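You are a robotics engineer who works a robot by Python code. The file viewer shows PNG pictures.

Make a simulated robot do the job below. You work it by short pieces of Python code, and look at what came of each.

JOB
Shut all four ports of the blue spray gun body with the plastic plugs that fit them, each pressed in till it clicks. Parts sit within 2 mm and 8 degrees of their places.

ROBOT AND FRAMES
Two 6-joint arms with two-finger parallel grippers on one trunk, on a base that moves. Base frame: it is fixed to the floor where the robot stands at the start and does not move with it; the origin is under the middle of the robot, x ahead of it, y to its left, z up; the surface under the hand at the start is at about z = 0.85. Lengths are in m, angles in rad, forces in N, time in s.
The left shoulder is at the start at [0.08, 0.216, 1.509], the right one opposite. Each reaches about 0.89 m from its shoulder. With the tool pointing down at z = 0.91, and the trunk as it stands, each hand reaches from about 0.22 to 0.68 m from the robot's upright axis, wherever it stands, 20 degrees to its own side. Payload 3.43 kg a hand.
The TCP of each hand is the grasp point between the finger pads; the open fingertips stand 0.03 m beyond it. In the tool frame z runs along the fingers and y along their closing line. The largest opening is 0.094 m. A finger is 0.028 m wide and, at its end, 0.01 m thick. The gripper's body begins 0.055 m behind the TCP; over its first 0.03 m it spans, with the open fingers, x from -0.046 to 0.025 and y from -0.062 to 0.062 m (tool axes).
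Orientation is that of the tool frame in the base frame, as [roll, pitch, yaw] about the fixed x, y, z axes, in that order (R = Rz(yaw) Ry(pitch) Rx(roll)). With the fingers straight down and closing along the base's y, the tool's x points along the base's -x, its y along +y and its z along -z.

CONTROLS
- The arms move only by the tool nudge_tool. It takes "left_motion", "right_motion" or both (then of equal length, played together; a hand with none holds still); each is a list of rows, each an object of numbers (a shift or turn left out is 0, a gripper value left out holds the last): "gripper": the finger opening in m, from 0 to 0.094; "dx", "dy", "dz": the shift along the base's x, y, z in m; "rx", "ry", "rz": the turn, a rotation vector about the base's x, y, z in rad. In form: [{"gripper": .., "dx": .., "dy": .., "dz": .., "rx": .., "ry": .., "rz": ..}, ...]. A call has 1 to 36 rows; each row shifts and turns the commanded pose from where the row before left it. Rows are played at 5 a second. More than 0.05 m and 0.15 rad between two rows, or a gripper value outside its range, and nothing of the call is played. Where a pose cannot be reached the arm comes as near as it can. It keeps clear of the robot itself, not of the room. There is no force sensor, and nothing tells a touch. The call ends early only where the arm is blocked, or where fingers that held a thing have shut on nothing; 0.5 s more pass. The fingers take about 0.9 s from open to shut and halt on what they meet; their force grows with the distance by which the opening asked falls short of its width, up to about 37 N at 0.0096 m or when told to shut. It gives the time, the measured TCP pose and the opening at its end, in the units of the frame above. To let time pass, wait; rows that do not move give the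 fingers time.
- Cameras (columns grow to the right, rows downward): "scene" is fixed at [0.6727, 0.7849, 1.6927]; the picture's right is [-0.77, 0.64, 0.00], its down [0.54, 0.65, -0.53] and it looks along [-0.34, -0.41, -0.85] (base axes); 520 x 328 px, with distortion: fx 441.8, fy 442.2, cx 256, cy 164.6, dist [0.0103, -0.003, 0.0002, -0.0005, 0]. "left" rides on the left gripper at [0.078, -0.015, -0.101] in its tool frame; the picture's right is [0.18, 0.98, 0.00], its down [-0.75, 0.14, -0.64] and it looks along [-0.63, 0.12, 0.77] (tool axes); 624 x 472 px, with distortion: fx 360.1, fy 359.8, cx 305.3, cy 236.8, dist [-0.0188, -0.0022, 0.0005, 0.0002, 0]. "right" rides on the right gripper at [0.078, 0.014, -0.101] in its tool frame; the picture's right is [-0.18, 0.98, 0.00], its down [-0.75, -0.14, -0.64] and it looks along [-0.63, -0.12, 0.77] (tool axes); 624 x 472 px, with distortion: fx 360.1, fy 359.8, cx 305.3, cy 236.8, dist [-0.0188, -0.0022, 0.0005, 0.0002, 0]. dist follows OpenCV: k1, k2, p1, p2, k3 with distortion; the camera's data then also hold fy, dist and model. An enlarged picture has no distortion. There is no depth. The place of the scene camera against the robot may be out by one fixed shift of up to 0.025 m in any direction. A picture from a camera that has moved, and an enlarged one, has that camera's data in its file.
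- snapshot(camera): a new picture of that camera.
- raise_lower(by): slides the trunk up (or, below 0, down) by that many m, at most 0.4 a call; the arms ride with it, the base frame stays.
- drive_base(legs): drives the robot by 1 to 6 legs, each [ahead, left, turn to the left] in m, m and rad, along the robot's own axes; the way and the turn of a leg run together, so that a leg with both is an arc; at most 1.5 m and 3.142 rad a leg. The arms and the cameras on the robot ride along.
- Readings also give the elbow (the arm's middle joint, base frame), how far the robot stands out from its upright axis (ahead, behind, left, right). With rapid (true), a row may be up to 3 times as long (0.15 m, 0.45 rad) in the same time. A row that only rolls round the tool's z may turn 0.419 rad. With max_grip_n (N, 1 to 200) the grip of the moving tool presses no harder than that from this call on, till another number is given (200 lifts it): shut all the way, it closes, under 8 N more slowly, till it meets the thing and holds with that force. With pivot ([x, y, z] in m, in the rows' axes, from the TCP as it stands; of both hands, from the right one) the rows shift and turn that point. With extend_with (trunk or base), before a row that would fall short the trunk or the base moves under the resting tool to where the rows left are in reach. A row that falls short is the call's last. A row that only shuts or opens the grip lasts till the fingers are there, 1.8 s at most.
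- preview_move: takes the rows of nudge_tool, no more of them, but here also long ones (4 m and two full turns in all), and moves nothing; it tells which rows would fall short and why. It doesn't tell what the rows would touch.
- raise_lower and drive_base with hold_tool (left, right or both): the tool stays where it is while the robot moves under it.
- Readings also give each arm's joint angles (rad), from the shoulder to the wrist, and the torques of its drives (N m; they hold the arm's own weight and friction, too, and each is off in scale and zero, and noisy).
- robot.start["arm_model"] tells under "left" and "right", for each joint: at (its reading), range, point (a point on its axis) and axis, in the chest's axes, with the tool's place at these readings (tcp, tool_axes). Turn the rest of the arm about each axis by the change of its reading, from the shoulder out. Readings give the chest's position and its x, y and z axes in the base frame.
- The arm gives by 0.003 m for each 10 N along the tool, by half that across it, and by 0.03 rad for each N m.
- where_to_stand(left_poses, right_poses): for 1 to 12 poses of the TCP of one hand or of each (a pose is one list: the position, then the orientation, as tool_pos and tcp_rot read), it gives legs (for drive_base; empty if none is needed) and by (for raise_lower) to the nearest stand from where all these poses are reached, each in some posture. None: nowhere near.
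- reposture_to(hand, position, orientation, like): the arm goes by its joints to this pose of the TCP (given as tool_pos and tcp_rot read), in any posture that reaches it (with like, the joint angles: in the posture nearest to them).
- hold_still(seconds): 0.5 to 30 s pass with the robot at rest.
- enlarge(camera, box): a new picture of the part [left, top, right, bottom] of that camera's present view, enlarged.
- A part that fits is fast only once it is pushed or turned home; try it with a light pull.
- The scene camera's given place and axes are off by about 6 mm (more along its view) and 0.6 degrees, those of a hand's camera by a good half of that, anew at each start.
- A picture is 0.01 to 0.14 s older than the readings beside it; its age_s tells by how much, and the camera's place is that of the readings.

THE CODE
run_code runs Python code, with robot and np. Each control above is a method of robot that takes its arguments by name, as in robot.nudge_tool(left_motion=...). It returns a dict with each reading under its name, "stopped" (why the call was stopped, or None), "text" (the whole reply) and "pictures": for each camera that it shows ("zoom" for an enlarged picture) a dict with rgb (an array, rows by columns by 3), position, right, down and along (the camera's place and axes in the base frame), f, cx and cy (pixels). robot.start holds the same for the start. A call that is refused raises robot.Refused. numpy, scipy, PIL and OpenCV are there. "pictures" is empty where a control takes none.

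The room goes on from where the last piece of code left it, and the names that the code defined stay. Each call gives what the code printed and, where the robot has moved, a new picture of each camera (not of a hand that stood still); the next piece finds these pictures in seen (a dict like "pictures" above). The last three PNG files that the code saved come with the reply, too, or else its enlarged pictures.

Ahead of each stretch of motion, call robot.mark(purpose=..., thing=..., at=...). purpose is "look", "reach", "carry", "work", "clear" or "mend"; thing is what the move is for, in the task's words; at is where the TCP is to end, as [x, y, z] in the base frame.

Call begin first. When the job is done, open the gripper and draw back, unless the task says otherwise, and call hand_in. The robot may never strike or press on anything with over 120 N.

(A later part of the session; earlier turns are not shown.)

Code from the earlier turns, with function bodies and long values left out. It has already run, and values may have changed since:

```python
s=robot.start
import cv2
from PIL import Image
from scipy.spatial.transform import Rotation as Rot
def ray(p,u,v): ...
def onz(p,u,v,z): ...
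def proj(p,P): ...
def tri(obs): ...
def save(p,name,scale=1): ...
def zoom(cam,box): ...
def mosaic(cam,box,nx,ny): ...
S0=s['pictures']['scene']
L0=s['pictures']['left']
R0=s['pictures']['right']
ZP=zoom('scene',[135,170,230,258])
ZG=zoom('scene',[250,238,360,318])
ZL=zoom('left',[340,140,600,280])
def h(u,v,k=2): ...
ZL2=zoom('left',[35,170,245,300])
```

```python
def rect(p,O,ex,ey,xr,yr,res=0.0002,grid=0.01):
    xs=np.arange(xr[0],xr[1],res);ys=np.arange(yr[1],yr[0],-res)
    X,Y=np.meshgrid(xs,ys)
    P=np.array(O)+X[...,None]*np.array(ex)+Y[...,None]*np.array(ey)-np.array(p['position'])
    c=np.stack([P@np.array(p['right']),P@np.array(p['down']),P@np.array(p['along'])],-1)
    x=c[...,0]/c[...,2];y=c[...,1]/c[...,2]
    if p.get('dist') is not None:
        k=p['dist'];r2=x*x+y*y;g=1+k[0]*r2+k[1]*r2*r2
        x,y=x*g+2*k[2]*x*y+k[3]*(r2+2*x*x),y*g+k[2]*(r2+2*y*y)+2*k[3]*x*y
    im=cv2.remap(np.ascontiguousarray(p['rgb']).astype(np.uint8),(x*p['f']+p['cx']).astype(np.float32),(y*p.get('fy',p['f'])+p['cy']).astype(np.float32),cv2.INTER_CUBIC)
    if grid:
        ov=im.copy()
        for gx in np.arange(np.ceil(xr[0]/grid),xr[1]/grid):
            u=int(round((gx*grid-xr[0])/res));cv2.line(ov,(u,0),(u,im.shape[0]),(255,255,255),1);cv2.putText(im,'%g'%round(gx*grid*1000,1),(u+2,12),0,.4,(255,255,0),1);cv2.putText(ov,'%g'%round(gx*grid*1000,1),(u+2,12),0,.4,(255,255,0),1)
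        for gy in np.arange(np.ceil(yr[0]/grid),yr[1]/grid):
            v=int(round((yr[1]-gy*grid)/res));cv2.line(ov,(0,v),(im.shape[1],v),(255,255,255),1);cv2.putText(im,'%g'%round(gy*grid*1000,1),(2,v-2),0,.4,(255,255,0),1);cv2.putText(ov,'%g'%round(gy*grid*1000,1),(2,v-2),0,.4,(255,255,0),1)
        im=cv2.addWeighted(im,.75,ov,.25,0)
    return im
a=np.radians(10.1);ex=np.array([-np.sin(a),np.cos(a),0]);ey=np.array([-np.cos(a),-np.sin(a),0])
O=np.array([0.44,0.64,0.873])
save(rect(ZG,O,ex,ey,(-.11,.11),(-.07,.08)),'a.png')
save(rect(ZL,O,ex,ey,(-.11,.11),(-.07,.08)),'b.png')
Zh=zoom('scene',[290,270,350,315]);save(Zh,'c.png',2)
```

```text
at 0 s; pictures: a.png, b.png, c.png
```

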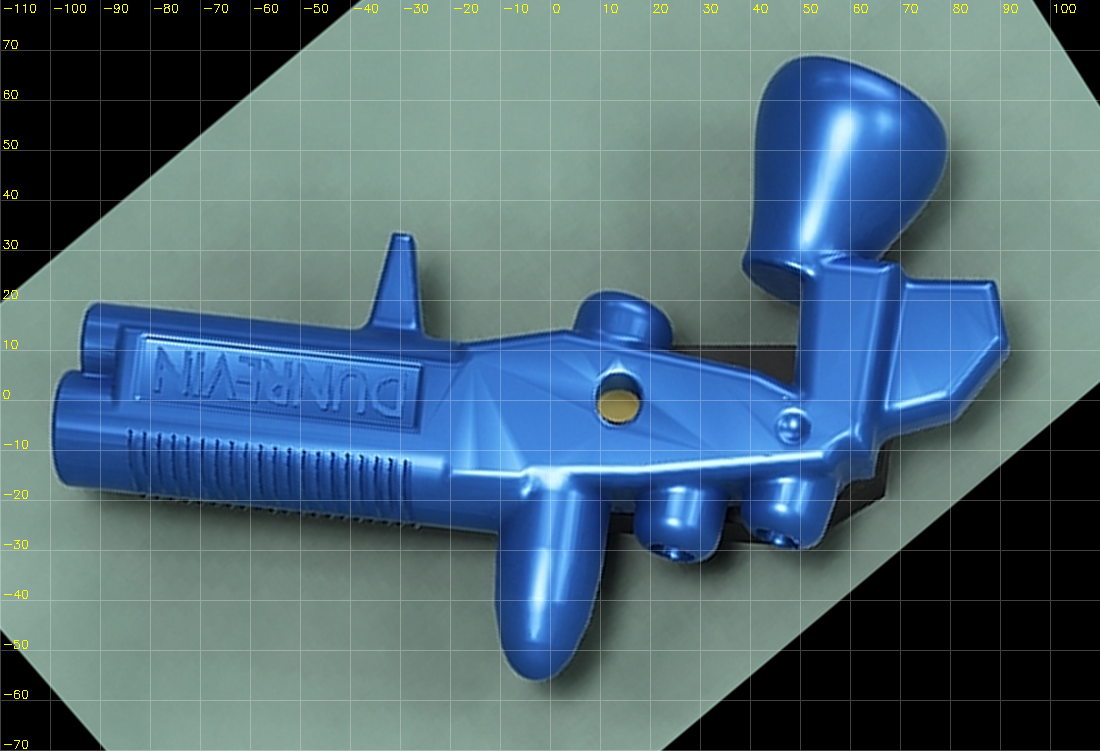

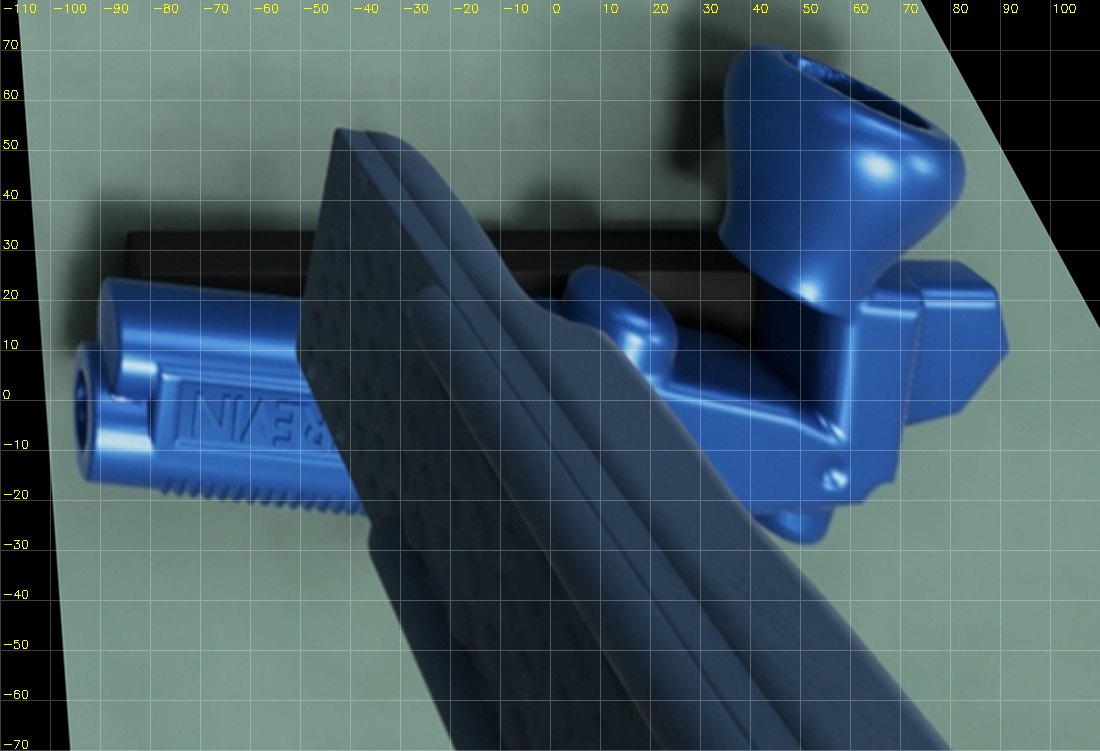

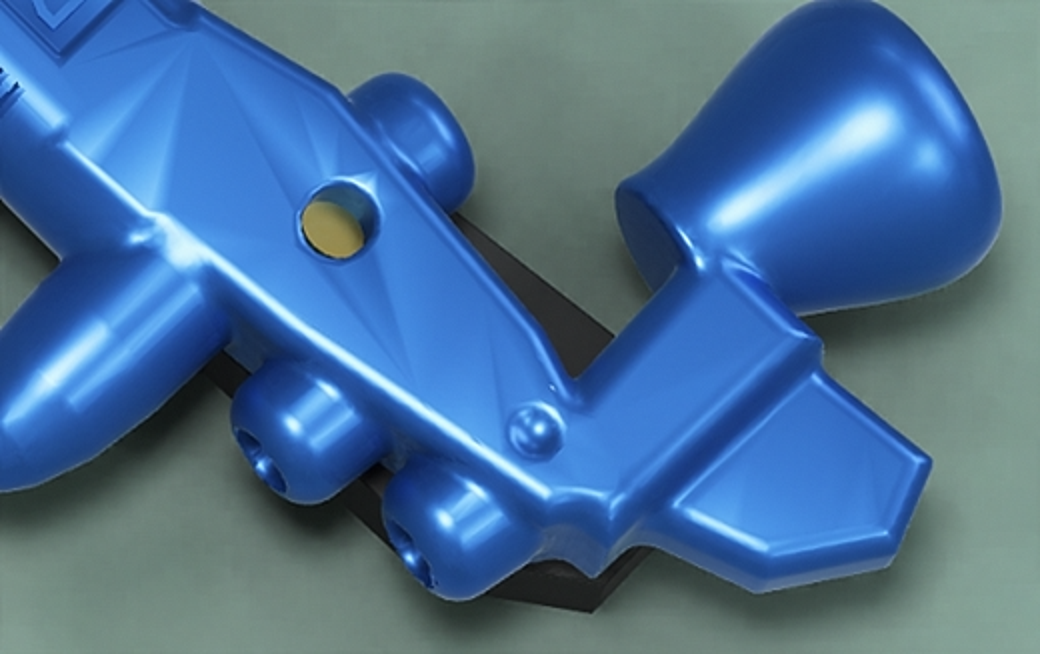

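```python
from scipy.optimize import least_squares
AM=s['arm_model']
def fk(side,q,pts=False):
    m=AM[side];R=np.eye(3);t=np.zeros(3);P=[]
    for i in range(7):
        ax=np.array(m['axis'][i]);p=np.array(m['point'][i]);P.append(R@p+t)
        if np.linalg.norm(ax)<.5: continue
        Ri=Rot.from_rotvec(ax/np.linalg.norm(ax)*(q[i]-m['at'][i])).as_matrix()
        t=t+R@(p-Ri@p);R=R@Ri
    T=R@np.array(m['tcp'])+t;A=R@np.array(m['tool_axes']).T
    return (T,A,P) if pts else (T,A)
IDX=[0,1,3,4,5,6]
def ik(side,p,R,q0=None):
    m=AM[side];q0=np.array(m['at'] if q0 is None else q0,float)
    lo=np.array(m['range'])[IDX,0];hi=np.array(m['range'])[IDX,1]
    def f(x):
        q=np.zeros(7);q[IDX]=x;T,A=fk(side,q)
        return np.r_[T-p,.2*Rot.from_matrix(A@R.T).as_rotvec()]
    r=least_squares(f,np.clip(q0[IDX],lo+1e-3,hi-1e-3),bounds=(lo,hi))
    q=np.zeros(7);q[IDX]=r.x
    return q,np.linalg.norm(r.fun)
def Rz(d): return Rot.from_euler('z',d,degrees=True).as_matrix()
def Rx(d): return Rot.from_euler('x',d,degrees=True).as_matrix()
def Ry(d): return Rot.from_euler('y',d,degrees=True).as_matrix()
DOWN=np.diag([-1.,1,-1])
def down(az): return Rz(az-180)@DOWN   # tool x at azimuth az
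TH=19.0;RT=Rz(TH)
def unit(v): v=np.array(v,float);return v/np.linalg.norm(v)
# gun in left tool frame (x to gun top, y to rear ports, z down)
g0=O+ex*-0.054+ey*-0.003;RG=down(94.1);tcpG=np.array([g0[0],g0[1],.895])
def gp(x,y): return RG.T@(O+ex*x+ey*y-tcpG)
def gd(deg): return RG.T@(ex*np.cos(np.radians(deg))+ey*np.sin(np.radians(deg)))
ports={'inlet':(gp(-.097,-.006),gd(174)),'r1':(gp(.0245,-.031),gd(262)),'r2':(gp(.045,-.028),gd(258)),'head':(gp(.063,.060),gd(66))}
print(tcpG,ports)
def plan(base,dz,grip,az,el,name):
    # table frame; out = port's outward axis
    out=Rz(az)@np.array([np.cos(np.radians(el)),0,np.sin(np.radians(el))])
    zL=Rz(az)@np.array([np.sin(np.radians(el)),0,-np.cos(np.radians(el))])
    p,d=ports[name]
    RL=np.c_[out,np.cross(zL,out),zL]@np.c_[d,np.cross([0,0,1],d),[0,0,1]].T
    port=grip+RL@p
    RR=np.c_[np.cross(-zL,-out),-zL,-out]
    ch=np.array([base[0],base[1],1.509+dz])
    qL,eL=ik('left',grip-ch,RL,[0,.3,0,1.5,0,-1.5,0]);qR,eR=ik('right',port+out*.035-ch,RR,[0,.3,0,1.5,0,-1.5,0])
    if eL>1e-3:
        for j in (2.5,-2.5):
            q2,e2=ik('left',grip-ch,RL,[0,.3,0,1.5,0,-1.5,j])
            if e2<eL:qL,eL=q2,e2
    cam=RT.T@S0['position'];v=unit(cam-port)
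    print(name,az,el,'port',port,'px',proj(S0,RT@port)[0].round(),'\n  L',qL.round(2),round(eL,4),'R',qR.round(2),round(eR,4),'\n  view in L',(RL.T@v).round(2),'in R',(RR.T@v).round(2),'at cam level',(p+(RL.T@v)*(.12/-(RL.T@v)[2])).round(3))
for base,dz in [((.04,.30),-.05),((.04,.30),0)]:
    ch=np.array([base[0],base[1],1.509+dz]);print('=====',base,dz)
    print('gun',ik('left',RT.T@tcpG-ch,RT.T@RG))
    for n,P in dict(g1=(.5085,.3358),y=(.4921,.3839),r=(.563,.3533),g2=(.5464,.4028)).items():
        print(n,RT.T@np.array([*P,.905]),ik('right',RT.T@np.array([*P,.905])-ch,down(180)))
    for n,az in [('inlet',260),('r1',275),('r2',275),('head',250)]:
        plan(base,dz,np.array([.54,.38,.99]),az,30,n)
```

```text
[0.4524 0.5874 0.895 ] {'inlet': (array([-0.0425,  0.0075,  0.022 ]), array([-1., -0.,  0.])), 'r1': (array([0.081 , 0.0196, 0.022 ]), array([-0.0349,  0.9994,  0.    ])), 'r2': (array([0.1011, 0.0145, 0.022 ]), array([-0.1045,  0.9945,  0.    ])), 'head': (array([ 0.1098, -0.0749,  0.022 ]), array([ 0.309 , -0.9511,  0.    ]))}
===== (0.04, 0.3) -0.05
gun (array([-0.212 ,  0.4638,  0.    ,  1.0604,  0.    , -1.5246, -1.6189]), np.float64(3.489917476016907e-11))
g1 [0.5901 0.152  0.905 ] (array([-0.143 ,  0.3412,  0.    ,  1.2826, -0.0002, -1.624 ,  0.143 ]), np.float64(2.273147420613925e-10))
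y [0.5903 0.2028 0.905 ] (array([-0.2468,  0.3729,  0.    ,  1.2348, -0.0001, -1.6079,  0.2468]), np.float64(1.9735592013930852e-11))
r [0.6474 0.1508 0.905 ] (array([-0.1254,  0.5368,  0.    ,  0.9714, -0.0002, -1.5084,  0.1255]), np.float64(2.1987821777247104e-12))
g2 [0.6478 0.203  0.905 ] (array([-0.2212,  0.5753,  0.    ,  0.9056, -0.0002, -1.4811,  0.2212]), np.float64(1.1766349395182175e-12))
inlet 260 30 port [0.5391 0.3317 0.9922] px [266. 184.] 
  L [-0.08  0.25  0.    1.6   0.55 -1.86 -1.51] 0.0 R [-0.11  0.08  0.    1.64  1.   -1.4   0.28] 0.0 
  view in L [-0.17  0.39 -0.91] in R [-0.39  0.91 -0.17] at cam level [-0.064  0.059 -0.098]
r1 275 30 port [0.6235 0.3617 0.9793] px [256. 232.] 
  L [-0.08  0.17  0.    1.7   0.52 -1.75 -2.81] 0.0 R [-0.13  0.52  0.    0.96  1.05 -1.49 -0.05] 0.0 
  view in L [ 0.35  0.32 -0.88] in R [-0.36  0.88 -0.31] at cam level [ 0.129  0.063 -0.098]
r2 275 30 port [0.6429 0.3746 0.9729] px [257. 246.] 
  L [-0.08  0.17  0.    1.7   0.52 -1.75 -2.74] 0.0 R [-0.15  0.63  0.    0.76  1.06 -1.42 -0.13] 0.0 
  view in L [ 0.3   0.36 -0.88] in R [-0.34  0.88 -0.32] at cam level [ 0.142  0.063 -0.098]
head 250 30 port [0.4287 0.3119 1.0235] px [287. 128.] 
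  L [-0.09  0.29  0.    1.53  0.54 -1.92  0.22] 0.0 R [-0.14 -0.31  0.    2.13  0.92 -1.3   0.47] 0.0 
  view in L [-0.4  -0.16 -0.9 ] in R [-0.43  0.9  -0.03] at cam level [ 0.056 -0.096 -0.098]
===== (0.04, 0.3) 0
gun (array([-0.212 ,  0.5178,  0.    ,  0.8087,  0.    , -1.3269, -1.6189]), np.float64(1.8282707606338528e-08))
g1 [0.5901 0.152  0.905 ] (array([-0.143 ,  0.3658,  0.    ,  1.0872, -0.0002, -1.4531,  0.143 ]), np.float64(2.20809821273943e-14))
y [0.5903 0.2028 0.905 ] (array([-0.2468,  0.4016,  0.    ,  1.0318, -0.0001, -1.4336,  0.2468]), np.float64(9.491664116030377e-09))
r [0.6474 0.1508 0.905 ] (array([-0.1254,  0.6038,  0.    ,  0.6916, -0.0002, -1.2955,  0.1255]), np.float64(2.791006350351725e-13))
g2 [0.6478 0.203  0.905 ] (array([-0.2212,  0.6618,  0.    ,  0.5851, -0.0002, -1.2471,  0.2212]), np.float64(6.983717366711296e-12))
inlet 260 30 port [0.5391 0.3317 0.9922] px [266. 184.] 
  L [-0.08  0.23  0.    1.46  0.53 -1.73 -1.59] 0.0 R [-0.11  0.09  0.    1.48  1.03 -1.32  0.14] 0.0 
  view in L [-0.17  0.39 -0.91] in R [-0.39  0.91 -0.17] at cam level [-0.064  0.059 -0.098]
r1 275 30 port [0.6235 0.3617 0.9793] px [256. 232.] 
  L [-0.08  0.16  0.    1.56  0.52 -1.62 -2.89] 0.0 R [-0.13  0.6   0.    0.66  1.08 -1.38 -0.25] 0.0 
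  view in L [ 0.35  0.32 -0.88] in R [-0.36  0.88 -0.31] at cam level [ 0.129  0.063 -0.098]
r2 275 30 port [0.6429 0.3746 0.9729] px [257. 246.] 
  L [-0.08  0.16  0.    1.56  0.52 -1.62 -2.82] 0.0 R [-0.15  0.82  0.    0.22  1.14 -1.25 -0.45] 0.0029 
  view in L [ 0.3   0.36 -0.88] in R [-0.34  0.88 -0.32] at cam level [ 0.142  0.063 -0.098]
head 250 30 port [0.4287 0.3119 1.0235] px [287. 128.] 
  L [-0.09  0.28  0.    1.39  0.52 -1.79  0.14] 0.0 R [-0.13 -0.32  0.    1.98  0.96 -1.2   0.33] 0.0 
  view in L [-0.4  -0.16 -0.9 ] in R [-0.43  0.9  -0.03] at cam level [ 0.056 -0.096 -0.098]
at 0 s; pictures: none, as the robot has not moved
```

```python
LOG=[]
def show(r):
    LOG.append(r)
    print('t',r['time'],'stopped',r['stopped'])
    for k in('left','right'):
        print(' ',k,r[k+'_tool_pos'],r[k+'_tcp_rot'],r[k+'_gripper_width'],'q',r[k+'_joint angles'],'tau',r[k+'_joint torques'])
    print('  base',r['robot x, y, heading'],'chest',r['chest position'])
robot.mark(purpose='reach',thing='blue spray gun body',at=[float(x) for x in tcpG])
r=robot.drive_base(legs=[[0.0,0.3055,0.3316]],hold_tool='both');show(r);print(r['text'])
```

```text
t 1.8 stopped None
  left [0.3573, 0.4942, 0.9991] [3.138, -0.001, -3.138] 0.0942 q [0.689, 0.068, 0.0, 1.794, -0.005, -1.859, -0.716] tau [0.27, 9.31, -0.21, 7.16, -0.01, -0.03, -0.02]
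  right [0.5042, 0.0435, 1.0845] [3.141, -0.001, -3.142] 0.0939 q [-0.469, 0.393, 0.0, 1.616, 0.002, -2.009, 0.497] tau [-0.3, 15.56, 1.44, 6.67, -0.3, -0.2, -0.05]
  base [0.0011, 0.0222, 0.031] chest [-0.0009, 0.0281, 1.5091]
time: 1.8
left_tool_pos: [0.3573, 0.4942, 0.9991]
left_tcp_rot: [3.138, -0.001, -3.138]
left_gripper_width: 0.0942
left_joint angles: [0.689, 0.068, 0.0, 1.794, -0.005, -1.859, -0.716]
left_joint torques: [0.27, 9.31, -0.21, 7.16, -0.01, -0.03, -0.02]
left_elbow: [0.1204, 0.2835, 1.1492]
right_tool_pos: [0.5042, 0.0435, 1.0845]
right_tcp_rot: [3.141, -0.001, -3.142]
right_gripper_width: 0.0939
right_joint angles: [-0.469, 0.393, 0.0, 1.616, 0.002, -2.009, 0.497]
right_joint torques: [-0.3, 15.56, 1.44, 6.67, -0.3, -0.2, -0.05]
right_elbow: [0.2366, -0.1047, 1.1858]
trunk travel left (down, up): [-0.84, 0.0]
robot x, y, heading: [0.0011, 0.0222, 0.031]
stands out: [0.557, 0.335, 0.519, 0.331]
chest position: [-0.0009, 0.0281, 1.5091]
chest axes: [[0.9996, 0.0277, -0.0002], [-0.0277, 0.9996, -0.001], [0.0002, 0.001, 1.0]]
cut short: leg 1
at 2 s; pictures: scene
```

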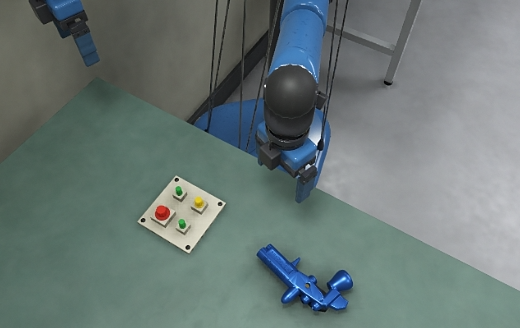

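```python
def chest(r): return np.array(r['chest position']),np.array(r['chest axes']).T
def ikw(side,p,R,ch,q0=None): return ik(side,ch[1].T@(p-ch[0]),ch[1].T@R,q0)
pL=tcpG+RG[:,0]*.04+np.array([0,0,.09]); pR=RT@np.array([.55,.06,.99])
for f in (0.08,.3,.5,.75,1):
    th=f*19;b=Rz(th/2)@np.array([0,.3055*f,0]);ch=(b+[0,0,1.509],Rz(th))
    print(f,ikw('left',pL,RG,ch),ikw('right',pR,down(199),ch))
print(pL,pR)
for sd,P in(('left',L0),('right',R0)):
    p2=robot.snapshot(camera=sd)['pictures'][sd]
    for rr,pp in((s,P),(r,p2)):
        Rt=Rot.from_euler('xyz',rr[sd+'_tcp_rot']).as_matrix()
        print(sd,Rt.T@(pp['position']-rr[sd+'_tool_pos']),Rt.T@pp['right'],Rt.T@pp['along'],pp['position'])
```

```text
0.08 (array([ 0.7712,  0.5463,  0.    ,  1.05  , -0.0002, -1.5967, -2.297 ]), np.float64(2.8110828347292065e-11)) (array([-0.7703,  0.8086,  0.    ,  0.5901, -0.    , -1.3989,  0.4652]), np.float64(1.7428769785042158e-13))
0.3 (array([ 0.5697,  0.4325,  0.    ,  1.2361, -0.0001, -1.6691, -2.1685]), np.float64(4.968686379396535e-13)) (array([-0.6156,  0.5343,  0.    ,  1.086 , -0.0001, -1.6205,  0.3835]), np.float64(4.4085577022524747e-13))
0.5 (array([ 0.3708,  0.3777,  0.    ,  1.3213, -0.0001, -1.6994, -2.0359]), np.float64(3.9134321242771724e-08)) (array([-0.4516,  0.3825,  0.    ,  1.3298, -0.0001, -1.7124,  0.2859]), np.float64(4.2123710184641007e-10))
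0.75 (array([ 0.1124,  0.3695,  0.    ,  1.3337, -0.    , -1.7037, -1.8604]), np.float64(1.998902642300178e-11)) (array([-0.2123,  0.2526,  0.    ,  1.5199, -0.0001, -1.7727,  0.1294]), np.float64(2.788080651005242e-14))
1 (array([-0.1396,  0.429 ,  0.    ,  1.2418,  0.    , -1.6711, -1.6913]), np.float64(6.450057657863339e-14)) (array([ 0.0608,  0.1844,  0.    ,  1.6128, -0.0002, -1.7974, -0.0608]), np.float64(3.2730229813994983e-10))
[0.4496 0.6273 0.985 ] [0.5005 0.2358 0.99  ]
left [ 0.0782 -0.0148 -0.1031] [ 0.1863  0.9825 -0.0017] [-0.6311  0.121   0.7662] [0.2786 0.478  1.1021]
left [ 0.0777 -0.0151 -0.1018] [0.182  0.9833 0.0006] [-0.6305  0.1162  0.7675] [0.2798 0.4785 1.1009]
right [ 0.0777  0.0133 -0.1021] [-0.184   0.9829 -0.002 ] [-0.6319 -0.1167  0.7662] [0.4268 0.0566 1.1871]
right [ 0.0786  0.0129 -0.1019] [-0.1814  0.9835 -0.0024] [-0.6324 -0.1147  0.7662] [0.4257 0.0564 1.1865]
at 2 s; pictures: none, as the robot has not moved
```

```python
def meas(r,sd): return np.array(r[sd+'_tool_pos']),Rot.from_euler('xyz',r[sd+'_tcp_rot']).as_matrix()
CMD={'left':[np.array([0.3571,0.4932,0.9997]),DOWN.copy(),0.094],'right':[np.array([0.5042,0.0430,1.0851]),DOWN.copy(),0.094]}
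def ease(t): return t*t*(3-2*t)
def path(sd,p,R=None,g=None,n=6,via=None,rspan=(0,1)):
    p0,R0_,g0_=CMD[sd];p=np.array(p,float);R=R0_ if R is None else R
    rv=Rot.from_matrix(R@R0_.T).as_rotvec();out=[]
    cps=[p0]+[np.array(v,float) for v in (via or [])]+[p]
    for i in range(1,n+1):
        t=ease(i/n);c=list(cps)
        while len(c)>1:c=[a*(1-t)+b*t for a,b in zip(c,c[1:])]
        tr=np.clip((i/n-rspan[0])/(rspan[1]-rspan[0]),0,1);tr=.5*tr+.5*ease(tr)
        out.append((c[0],Rot.from_rotvec(rv*tr).as_matrix()@R0_,None if g is None else g))
    return out
def rows(sd,ps):
    p,R,_=CMD[sd];o=[]
    for p1,R1,g in ps:
        d=p1-p;w=Rot.from_matrix(R1@R.T).as_rotvec()
        row=dict(zip(('dx','dy','dz','rx','ry','rz'),[float(x) for x in (*d,*w)]))
        if g is not None:row['gripper']=float(g)
        o.append(row);p,R=p1,R1
    return o
def okrows(o): return all(np.linalg.norm([w['dx'],w['dy'],w['dz']])<.045 and np.linalg.norm([w['rx'],w['ry'],w['rz']])<.148 for w in o)
def err(r):
    for sd in('left','right'):
        p,R=meas(r,sd);print('  err',sd,'(tool mm)',(CMD[sd][1].T@(p-CMD[sd][0])*1e3).round(1),'mrad',(Rot.from_matrix(CMD[sd][1].T@R).as_rotvec()*1e3).round(0))
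def play(P,**kw):
    global r
    r=robot.nudge_tool(**{sd+'_motion':rows(sd,ps) for sd,ps in P.items()},**kw)
    for sd,ps in P.items():
        CMD[sd][0]=ps[-1][0].copy();CMD[sd][1]=ps[-1][1].copy()
        gs=[x[2] for x in ps if x[2] is not None]
        if gs:CMD[sd][2]=gs[-1]
    r['cmd']={k:(v[0].copy(),v[1].copy()) for k,v in CMD.items()}
    show(r);err(r)
    extra=[l for l in r['text'].split('\n') if not l.startswith(('time','left_','right_','trunk','robot x','stands','chest'))]
    if extra:print(extra)
    return r
def go(n=4,kw={},**T):
    while True:
        P={sd:path(sd,n=n,**t) for sd,t in T.items()}
        if all(okrows(rows(sd,ps)) for sd,ps in P.items()):break
        n+=1
    return play(P,**kw)
def mark(purpose,thing,at): robot.mark(purpose=purpose,thing=thing,at=[round(float(x),4) for x in at])
mark('reach','blue spray gun body',tcpG)
go(left=dict(p=tcpG+[0,0,.06],R=RG,g=.07),right=dict(p=pR,R=down(199),g=.04))
rA=r
x,y,hd=r['robot x, y, heading'];cp,cR=chest(r);hd=np.arctan2(cR[1,0],cR[0,0])
d=RT@np.array([.05,.30,0])-[cp[0],cp[1],0];dth=np.radians(19)-hd
leg=Rz(-np.degrees(hd+dth/2))@d/np.sinc(dth/2/np.pi);print(leg,dth)
if r['stopped'] is None:
    r=robot.drive_base(legs=[[float(leg[0]),float(leg[1]),float(dth)]],hold_tool='both');show(r);err(r);print(r['text'][-200:])
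```

```text
t 4.8 stopped None
  left [0.4518, 0.5869, 0.9556] [-3.141, -0.004, 1.645] 0.0701 q [0.707, 0.454, 0.0, 1.114, -0.003, -1.566, -2.231] tau [-0.03, 14.6, -0.22, 7.29, -0.03, -0.11, 0.04]
  right [0.5007, 0.2332, 0.9901] [3.139, -0.004, -2.814] 0.04 q [-0.764, 0.787, 0.0, 0.635, 0.003, -1.421, 0.463] tau [0.37, 19.67, 1.03, 6.58, -0.2, -0.16, -0.13]
  base [0.0011, 0.0221, 0.031] chest [0.0011, 0.0266, 1.5077]
  err left (tool mm) [-0.4 -0.7 -0.6] mrad [ 1.  4. -3.]
  err right (tool mm) [ 0.7 -2.5 -0.1] mrad [-3.  4.  4.]
["left joints allow a turn about the tool's z of: [0.698, -5.236]", "right joints allow a turn about the tool's z of: [2.443, -3.316]"]
[-0.0018  0.2792  0.    ] 0.3040085268619148
t 11.0 stopped None
  left [0.4556, 0.5787, 0.956] [3.139, -0.006, 1.642] 0.0701 q [-0.222, 0.424, 0.0, 1.161, -0.005, -1.583, -1.604] tau [-0.04, 14.24, -0.17, 7.07, -0.07, -0.05, -0.04]
  right [0.5026, 0.2268, 0.9888] [-3.141, 0.004, -2.815] 0.04 q [0.063, 0.185, 0.0, 1.614, 0.0, -1.796, -0.063] tau [-0.92, 11.73, 2.05, 6.7, -0.28, -0.08, -0.14]
  base [-0.0485, 0.2951, 0.326] chest [-0.0504, 0.2951, 1.5091]
  err left (tool mm) [-8.9  2.5 -1. ] mrad [-3.  6.  0.]
  err right (tool mm) [ 0.9 -9.2  1.2] mrad [ 1. -4.  5.]
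: [-0.0485, 0.2951, 0.326]
stands out: [0.622, 0.369, 0.339, 0.337]
chest position: [-0.0504, 0.2951, 1.5091]
chest axes: [[0.9476, 0.3195, -0.0003], [-0.3195, 0.9476, 0.0007], [0.0005, -0.0005, 1.0]]
at 11 s; pictures: scene, right, left
```

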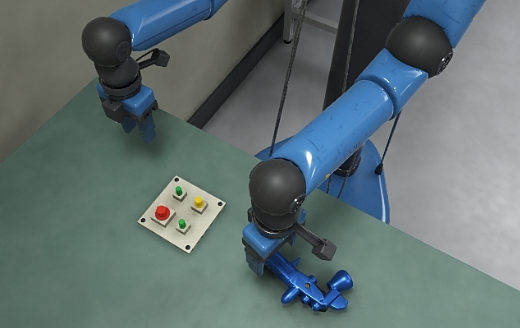

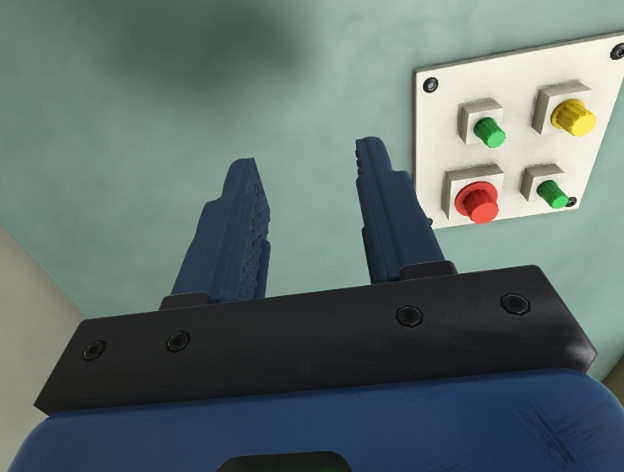

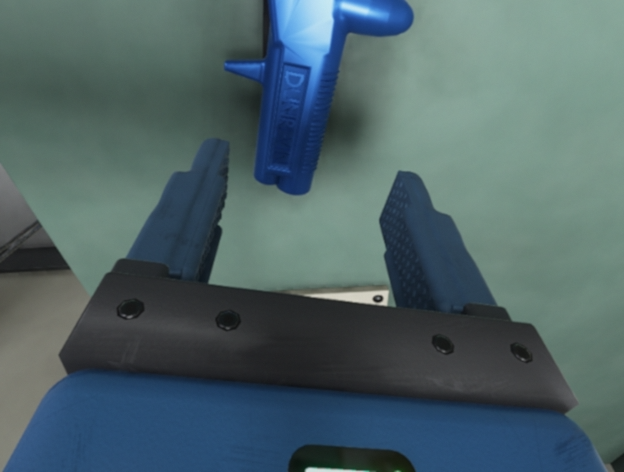

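```python
rB=r
LB=seen['left'];RB=seen['right']
ZLB=zoom('left',[190,0,430,210]);save(ZLB,'a.png',2)
ZRB=zoom('right',[410,40,624,240]);save(ZRB,'b.png',2)
a1=rect(ZLB,O+[0,0,.009],ex,ey,(-.11,.02),(-.04,.04),res=.00012);a2=rect(ZL,O+[0,0,.009],ex,ey,(-.11,.02),(-.03,.03),res=.00012)
save(np.vstack([a1,a2]),'c.png')
print(LB['position'],LB['along'],RB['position'],RB['along'])
```

```text
[0.436  0.655  1.0572] [ 0.1609 -0.616  -0.7712] [0.4232 0.2165 1.0907] [ 0.6367  0.0913 -0.7657]
at 11 s; pictures: a.png, b.png, c.png
```

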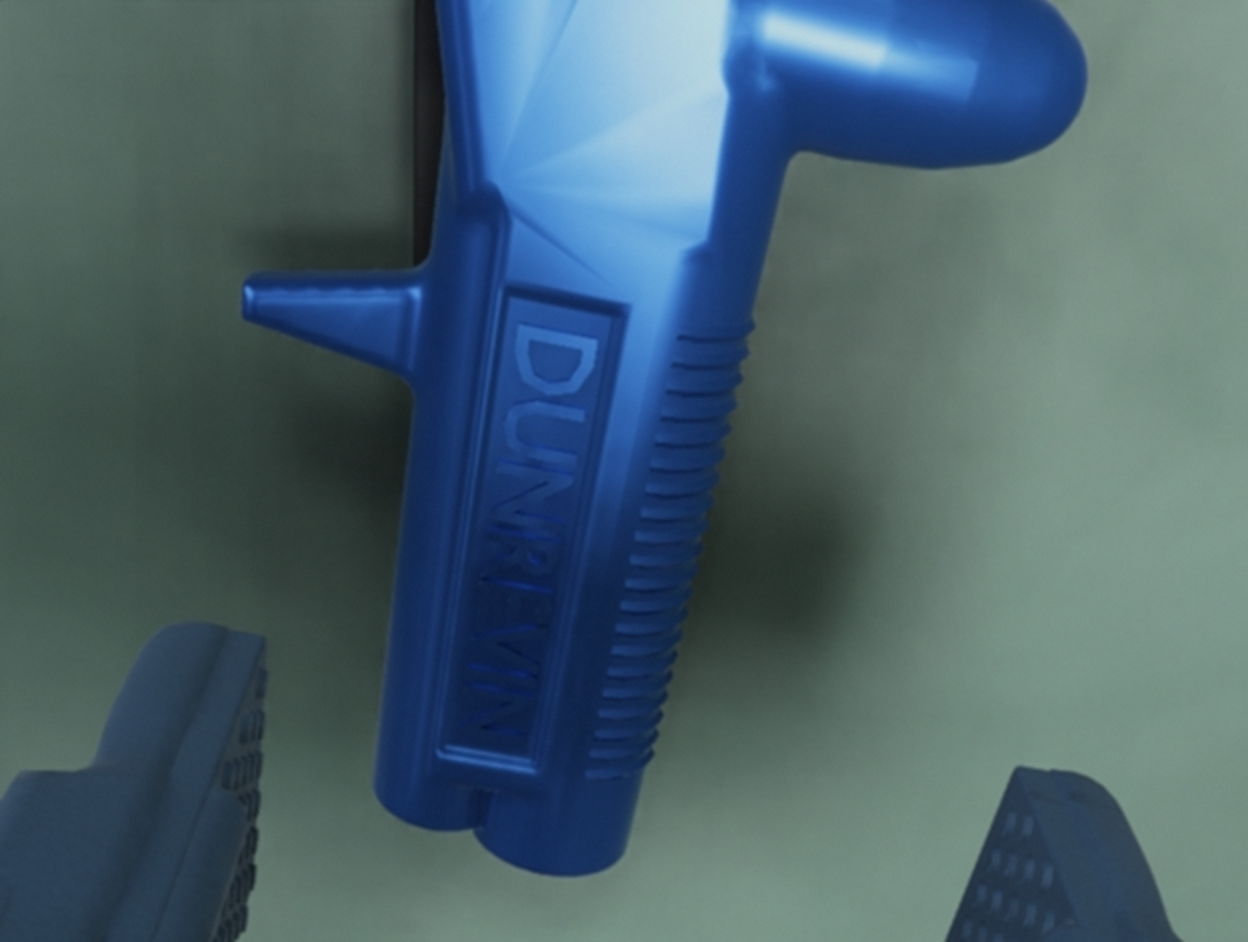

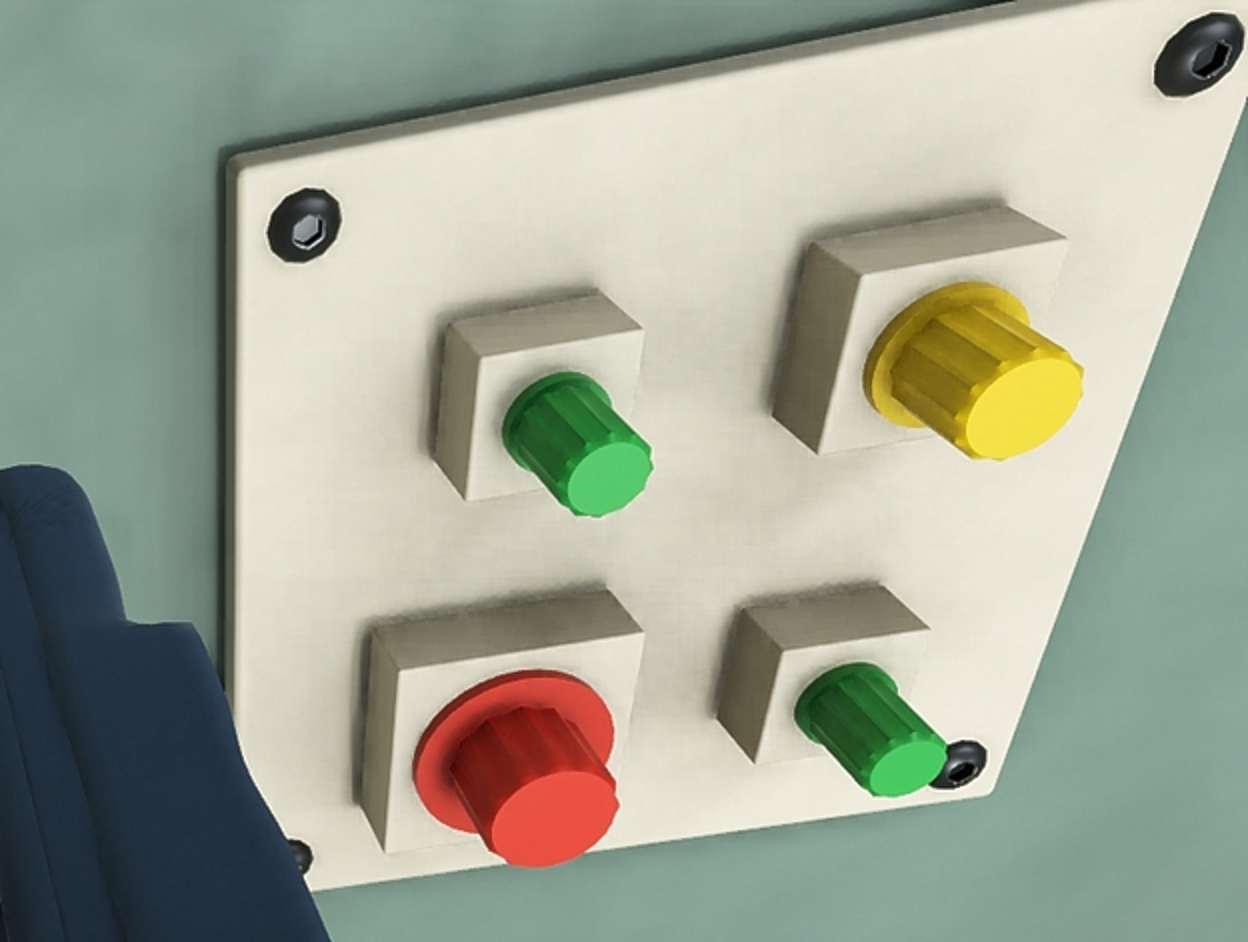

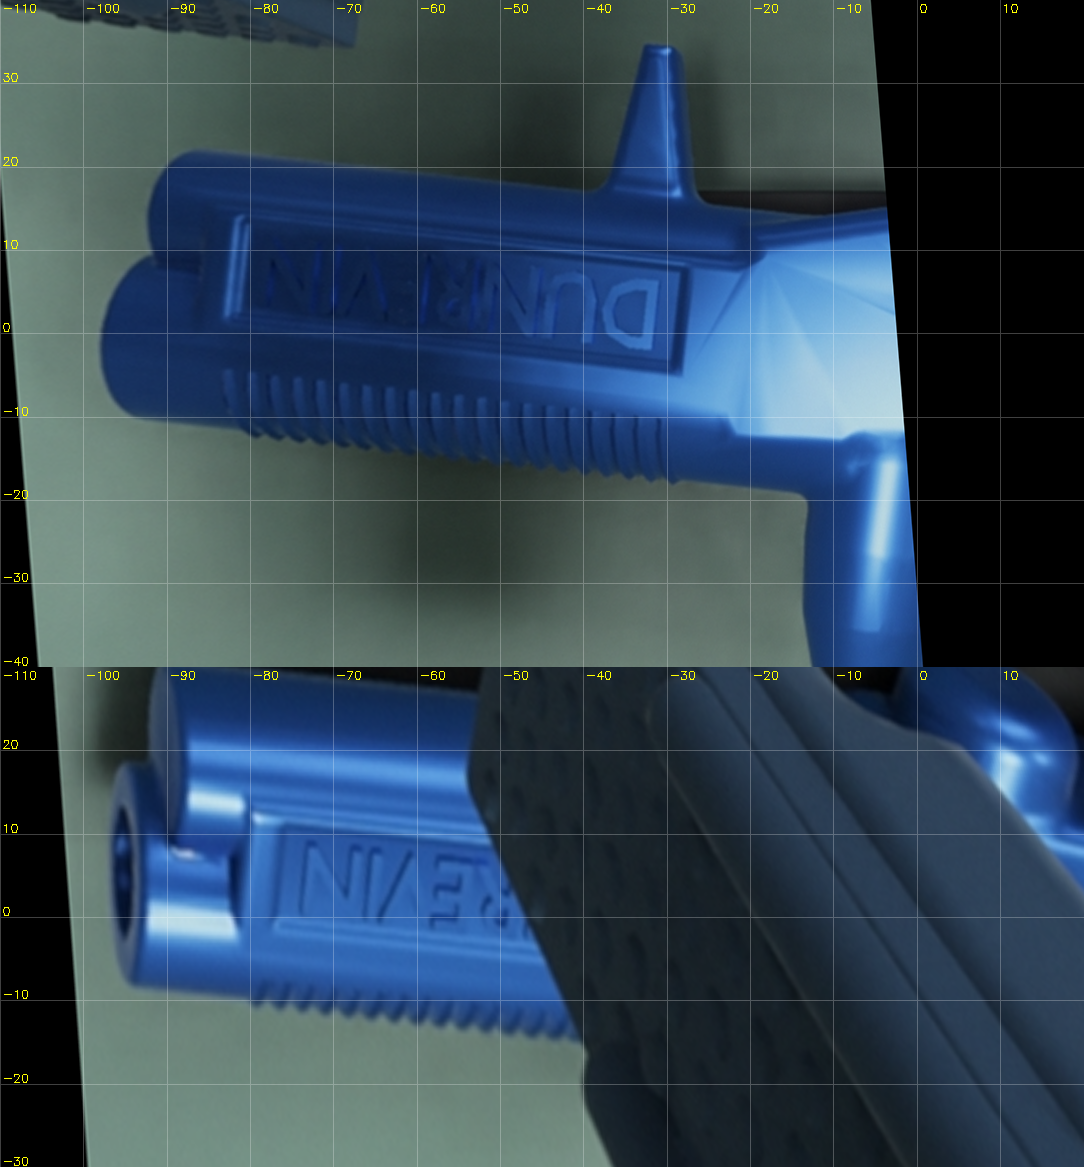

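```python
def ticks(p,k=2,step=50):
    im=np.array(Image.fromarray(np.asarray(p['rgb']).astype(np.uint8)).resize((p['rgb'].shape[1]*k,p['rgb'].shape[0]*k),Image.BICUBIC))
    return im
def bright(im,g=.6): return (255*(np.asarray(im)/255.)**g).astype(np.uint8)
FL=zoom('left',[170,115,450,300]);save(bright(FL['rgb']),'a.png',2)
FR=zoom('right',[200,115,420,280]);save(bright(FR['rgb']),'b.png',2)
def crop(p,box,k):
    l,t,r_,b=box;return cv2.resize(np.asarray(p['rgb']).astype(np.uint8)[t:b,l:r_],None,fx=k,fy=k,interpolation=cv2.INTER_CUBIC)
save(bright(np.vstack([np.hstack([crop(L0,[150,120,230,210],6),crop(L0,[390,165,470,255],6)]),np.hstack([crop(R0,[150,150,230,240],6),crop(R0,[400,115,480,205],6)])])),'c.png')
```

```text
at 11 s; pictures: a.png, b.png, c.png
```

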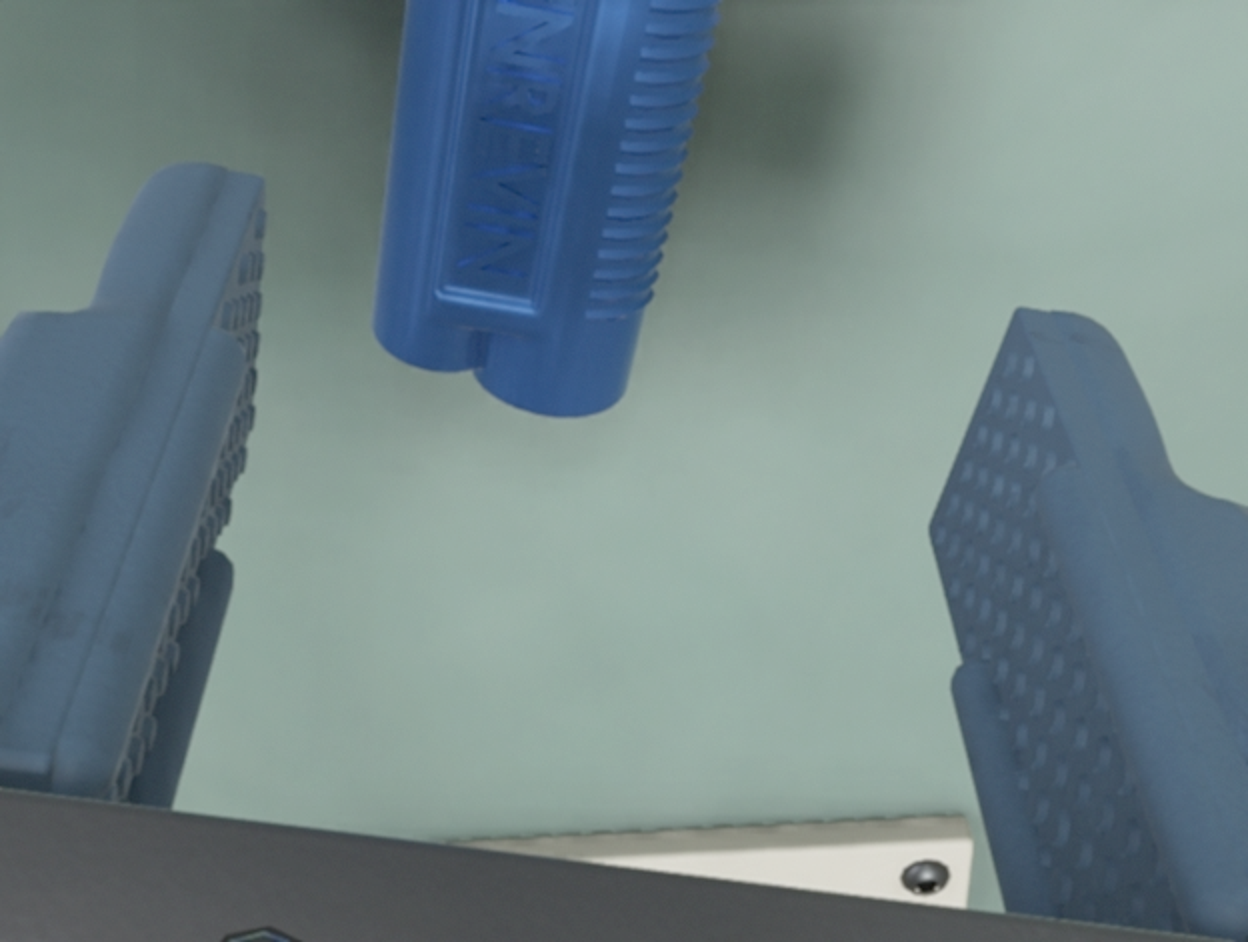

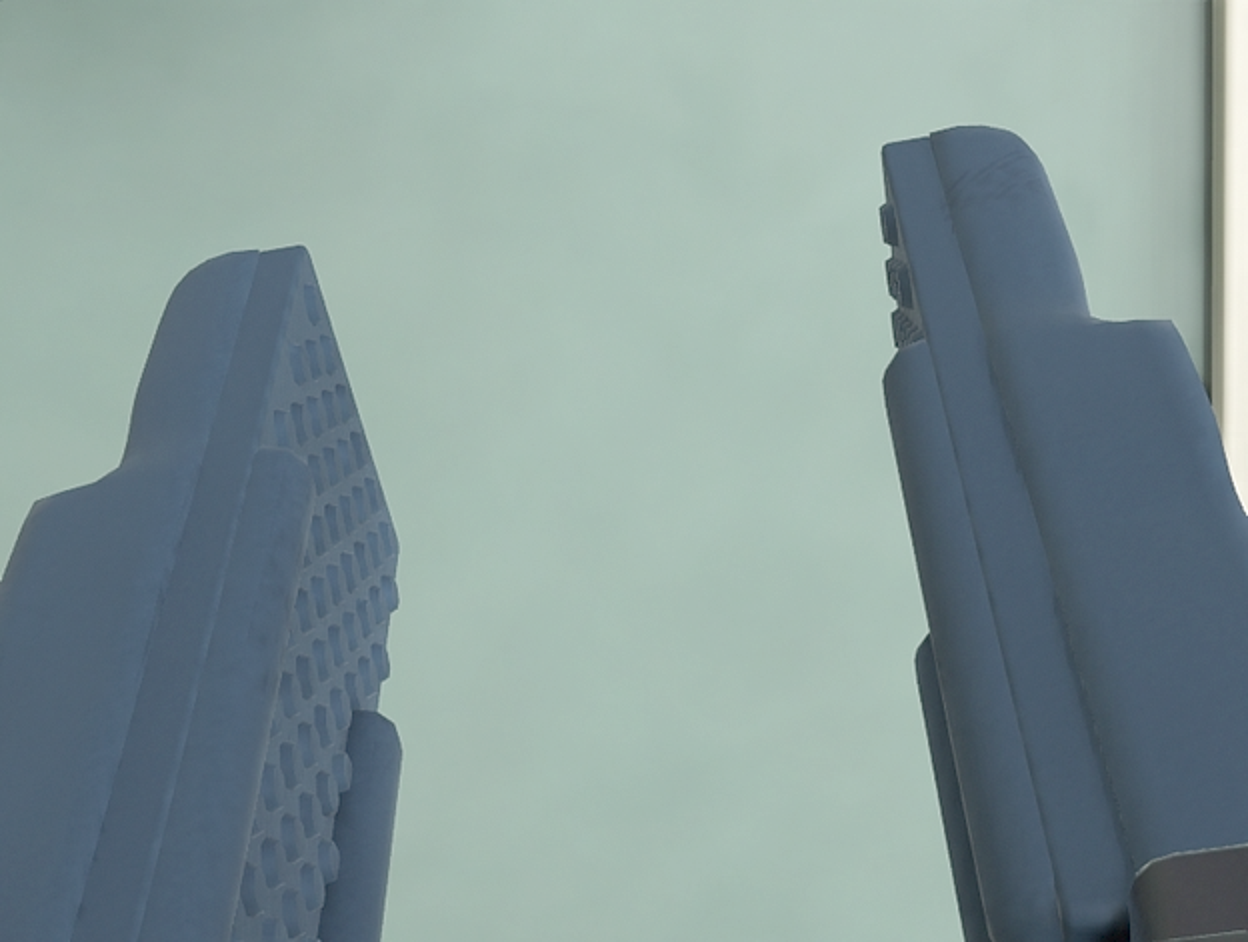

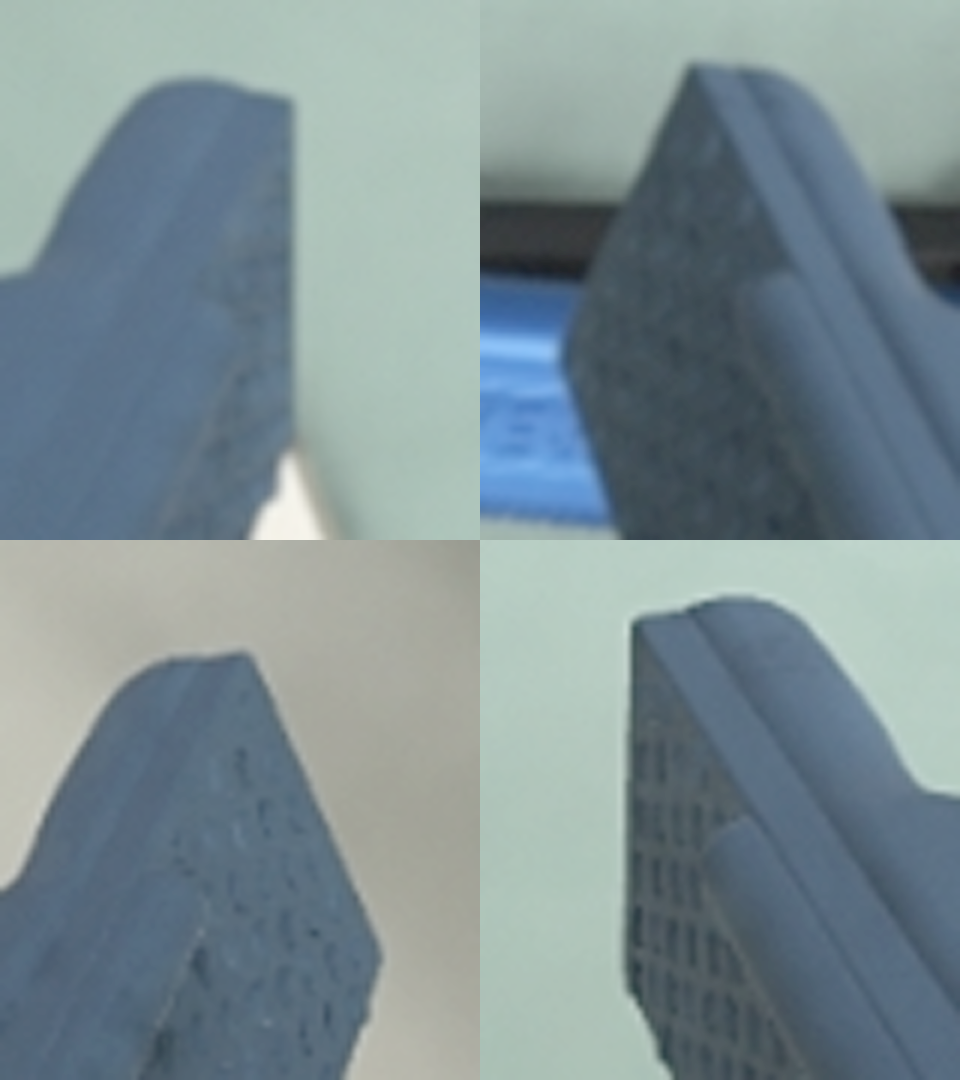

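```python
def camR(sg,yaw):
    c,s_=np.cos(np.radians(yaw)),np.sin(np.radians(yaw));a=np.radians(40)
    rt=np.array([sg*s_,c,0]);al=np.array([-np.sin(a)*c,sg*np.sin(a)*s_,np.cos(a)]);return np.c_[rt,np.cross(al,rt),al]
NOM={'left':(np.array([.078,-.0147,-.1013]),camR(1,10.65)),'right':(np.array([.078,.0143,-.1013]),camR(-1,10.55))}
def withpose(p,pos,R):
    q=dict(p);q.update(position=np.array(pos),right=R[:,0],down=R[:,1],along=R[:,2]);return q
def intool(p,sd,C=None): return withpose(p,*(C or NOM)[sd])
def fit_tip(sd,obs):
    def f(x):
        o=[]
        for p,u,v,w,sg,far in obs:
            P=np.array([x[4] if far else x[0],x[1]+sg*(w/2+x[3]),x[2]]);o+=list((proj(intool(p,sd),P)[0]-[u,v])*360/p['f'])
        return o
    R_=least_squares(f,[.014,0,.03,0,-.014]);print(sd,R_.x*1e3,np.round(R_.fun,2))
def c6(u,v,l,t): a=h(u,v,6);return a[0]+l,a[1]+t
fit_tip('left',[(FL,*h(265,176),.0701,-1,0),(FL,*h(1017,306),.0701,1,0),(FL,*h(928,530),.0701,1,1),(L0,*c6(296,100,150,120),.0941,-1,0),(L0,*c6(690-480,60,390,165),.0941,1,0),(L0,*c6(558-480,357,390,165),.0941,1,1)])
fit_tip('right',[(FR,*h(305,244),.04,-1,0),(FR,*h(881,144),.04,1,0),(FR,*h(400,546),.04,-1,1),(R0,*c6(249,650-540,150,150),.094,-1,0),(R0,*c6(631-480,618-540,400,115),.094,1,0),(R0,*c6(384,958-540,150,150),.094,-1,1)])
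print('label',tri([(ZLB,*h(440,757)),(ZL,*h(141,560))]),tri([(ZLB,*h(507,286)),(ZG,*h(421,259))]),tri([(ZLB,*h(630,305)),(ZG,*h(385,296))]))
print('N',tri([(ZLB,*h(466,726)),(ZL,*h(176,572))]),tri([(ZLB,*h(520,738)),(ZL,*h(162,611))]))
for n,a,b in [('g1',(488,134),(608,477)),('y',(637,218),(1025,409)),('r',(358,290),(553,818)),('g2',(513,382),(905,765))]:
    print(n,tri([(ZP,*h(*a)),(ZRB,*h(*b))]))
print('screws',tri([(ZP,*h(474,68)),(ZRB,*h(309,231))]),tri([(ZP,*h(798,247)),(ZRB,*h(1209,59))]),tri([(ZP,*h(559,572)),(ZRB,*h(962,769))]))
print('ybox top',tri([(ZP,*h(709,238)),(ZRB,*h(1067,237))]),tri([(ZP,*h(581,266)),(ZRB,*h(819,454))]),'bottom',tri([(ZP,*h(584,287)),(ZRB,*h(773,415))]))
print('gbox top',tri([(ZP,*h(551,164)),(ZRB,*h(643,329))]),tri([(ZP,*h(444,183)),(ZRB,*h(467,501))]),'bottom',tri([(ZP,*h(449,202)),(ZRB,*h(434,456))]))
print('rbox top',tri([(ZP,*h(467,305)),(ZRB,*h(644,632))]),tri([(ZP,*h(278,345)),(ZRB,*h(385,851))]),'bottom',tri([(ZP,*h(286,367)),(ZRB,*h(361,803))]))
```

```text
left [  9.6899   2.7537  34.9212   0.9322 -17.855 ] [-0.08  0.18  0.03  0.03 -0.08 -0.11  0.09 -0.23  0.26  0.15 -0.24 -0.03]
right [ 13.7342   1.6227  31.9857   0.7281 -13.6441] [ 0.07 -0.17 -0.16  0.   -0.28  0.1   0.12 -0.06  0.18  0.16  0.05 -0.03]
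label (array([0.4405, 0.559 , 0.885 ]), [0.00031059864983267425, 0.0003105986498325265]) (array([0.4377, 0.6115, 0.8724]), [0.002232103141169401, 0.002232103141169347]) (array([0.4506, 0.6133, 0.8743]), [0.002040144641967088, 0.0020401446419670535])
N (array([0.4421, 0.5648, 0.8857]), [0.0010731667719263574, 0.0010731667719262262]) (array([0.4491, 0.5649, 0.8868]), [0.0004131713844173764, 0.0004131713844173468])
g1 (array([0.5037, 0.3394, 0.8915]), [0.00572829650255745, 0.005728296502557451])
y (array([0.4875, 0.3866, 0.8918]), [0.005288345576307645, 0.005288345576307619])
r (array([0.5576, 0.3576, 0.8904]), [0.006714516034291751, 0.0067145160342918205])
g2 (array([0.541 , 0.4055, 0.8896]), [0.005990257889877324, 0.005990257889877527])
screws (array([0.4879, 0.3017, 0.8613]), [0.00597501264597249, 0.005975012645972337]) (array([0.4512, 0.4072, 0.8611]), [0.004864656949676881, 0.004864656949676751]) (array([0.5581, 0.4448, 0.8588]), [0.006449249793544617, 0.006449249793544757])
ybox top (array([0.4715, 0.3945, 0.8722]), [0.005021893299523769, 0.005021893299523751]) (array([0.5037, 0.3794, 0.8719]), [0.0055907551682049215, 0.005590755168204749]) bottom (array([0.5039, 0.3791, 0.8589]), [0.005995816341693542, 0.00599581634169363])
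gbox top (array([0.4911, 0.347 , 0.8708]), [0.005734207760004076, 0.005734207760004091]) (array([0.5179, 0.3337, 0.8712]), [0.006114495482235685, 0.006114495482235632]) bottom (array([0.5175, 0.3327, 0.8582]), [0.006569397721250727, 0.0065693977212508605])
rbox top (array([0.5345, 0.3695, 0.871 ]), [0.006118136382147954, 0.006118136382147843]) (array([0.5812, 0.3472, 0.87  ]), [0.006808869005273839, 0.00680886900527376]) bottom (array([0.5814, 0.3471, 0.8562]), [0.007107218318402991, 0.00710721831840301])
at 11 s; pictures: none, as the robot has not moved
```

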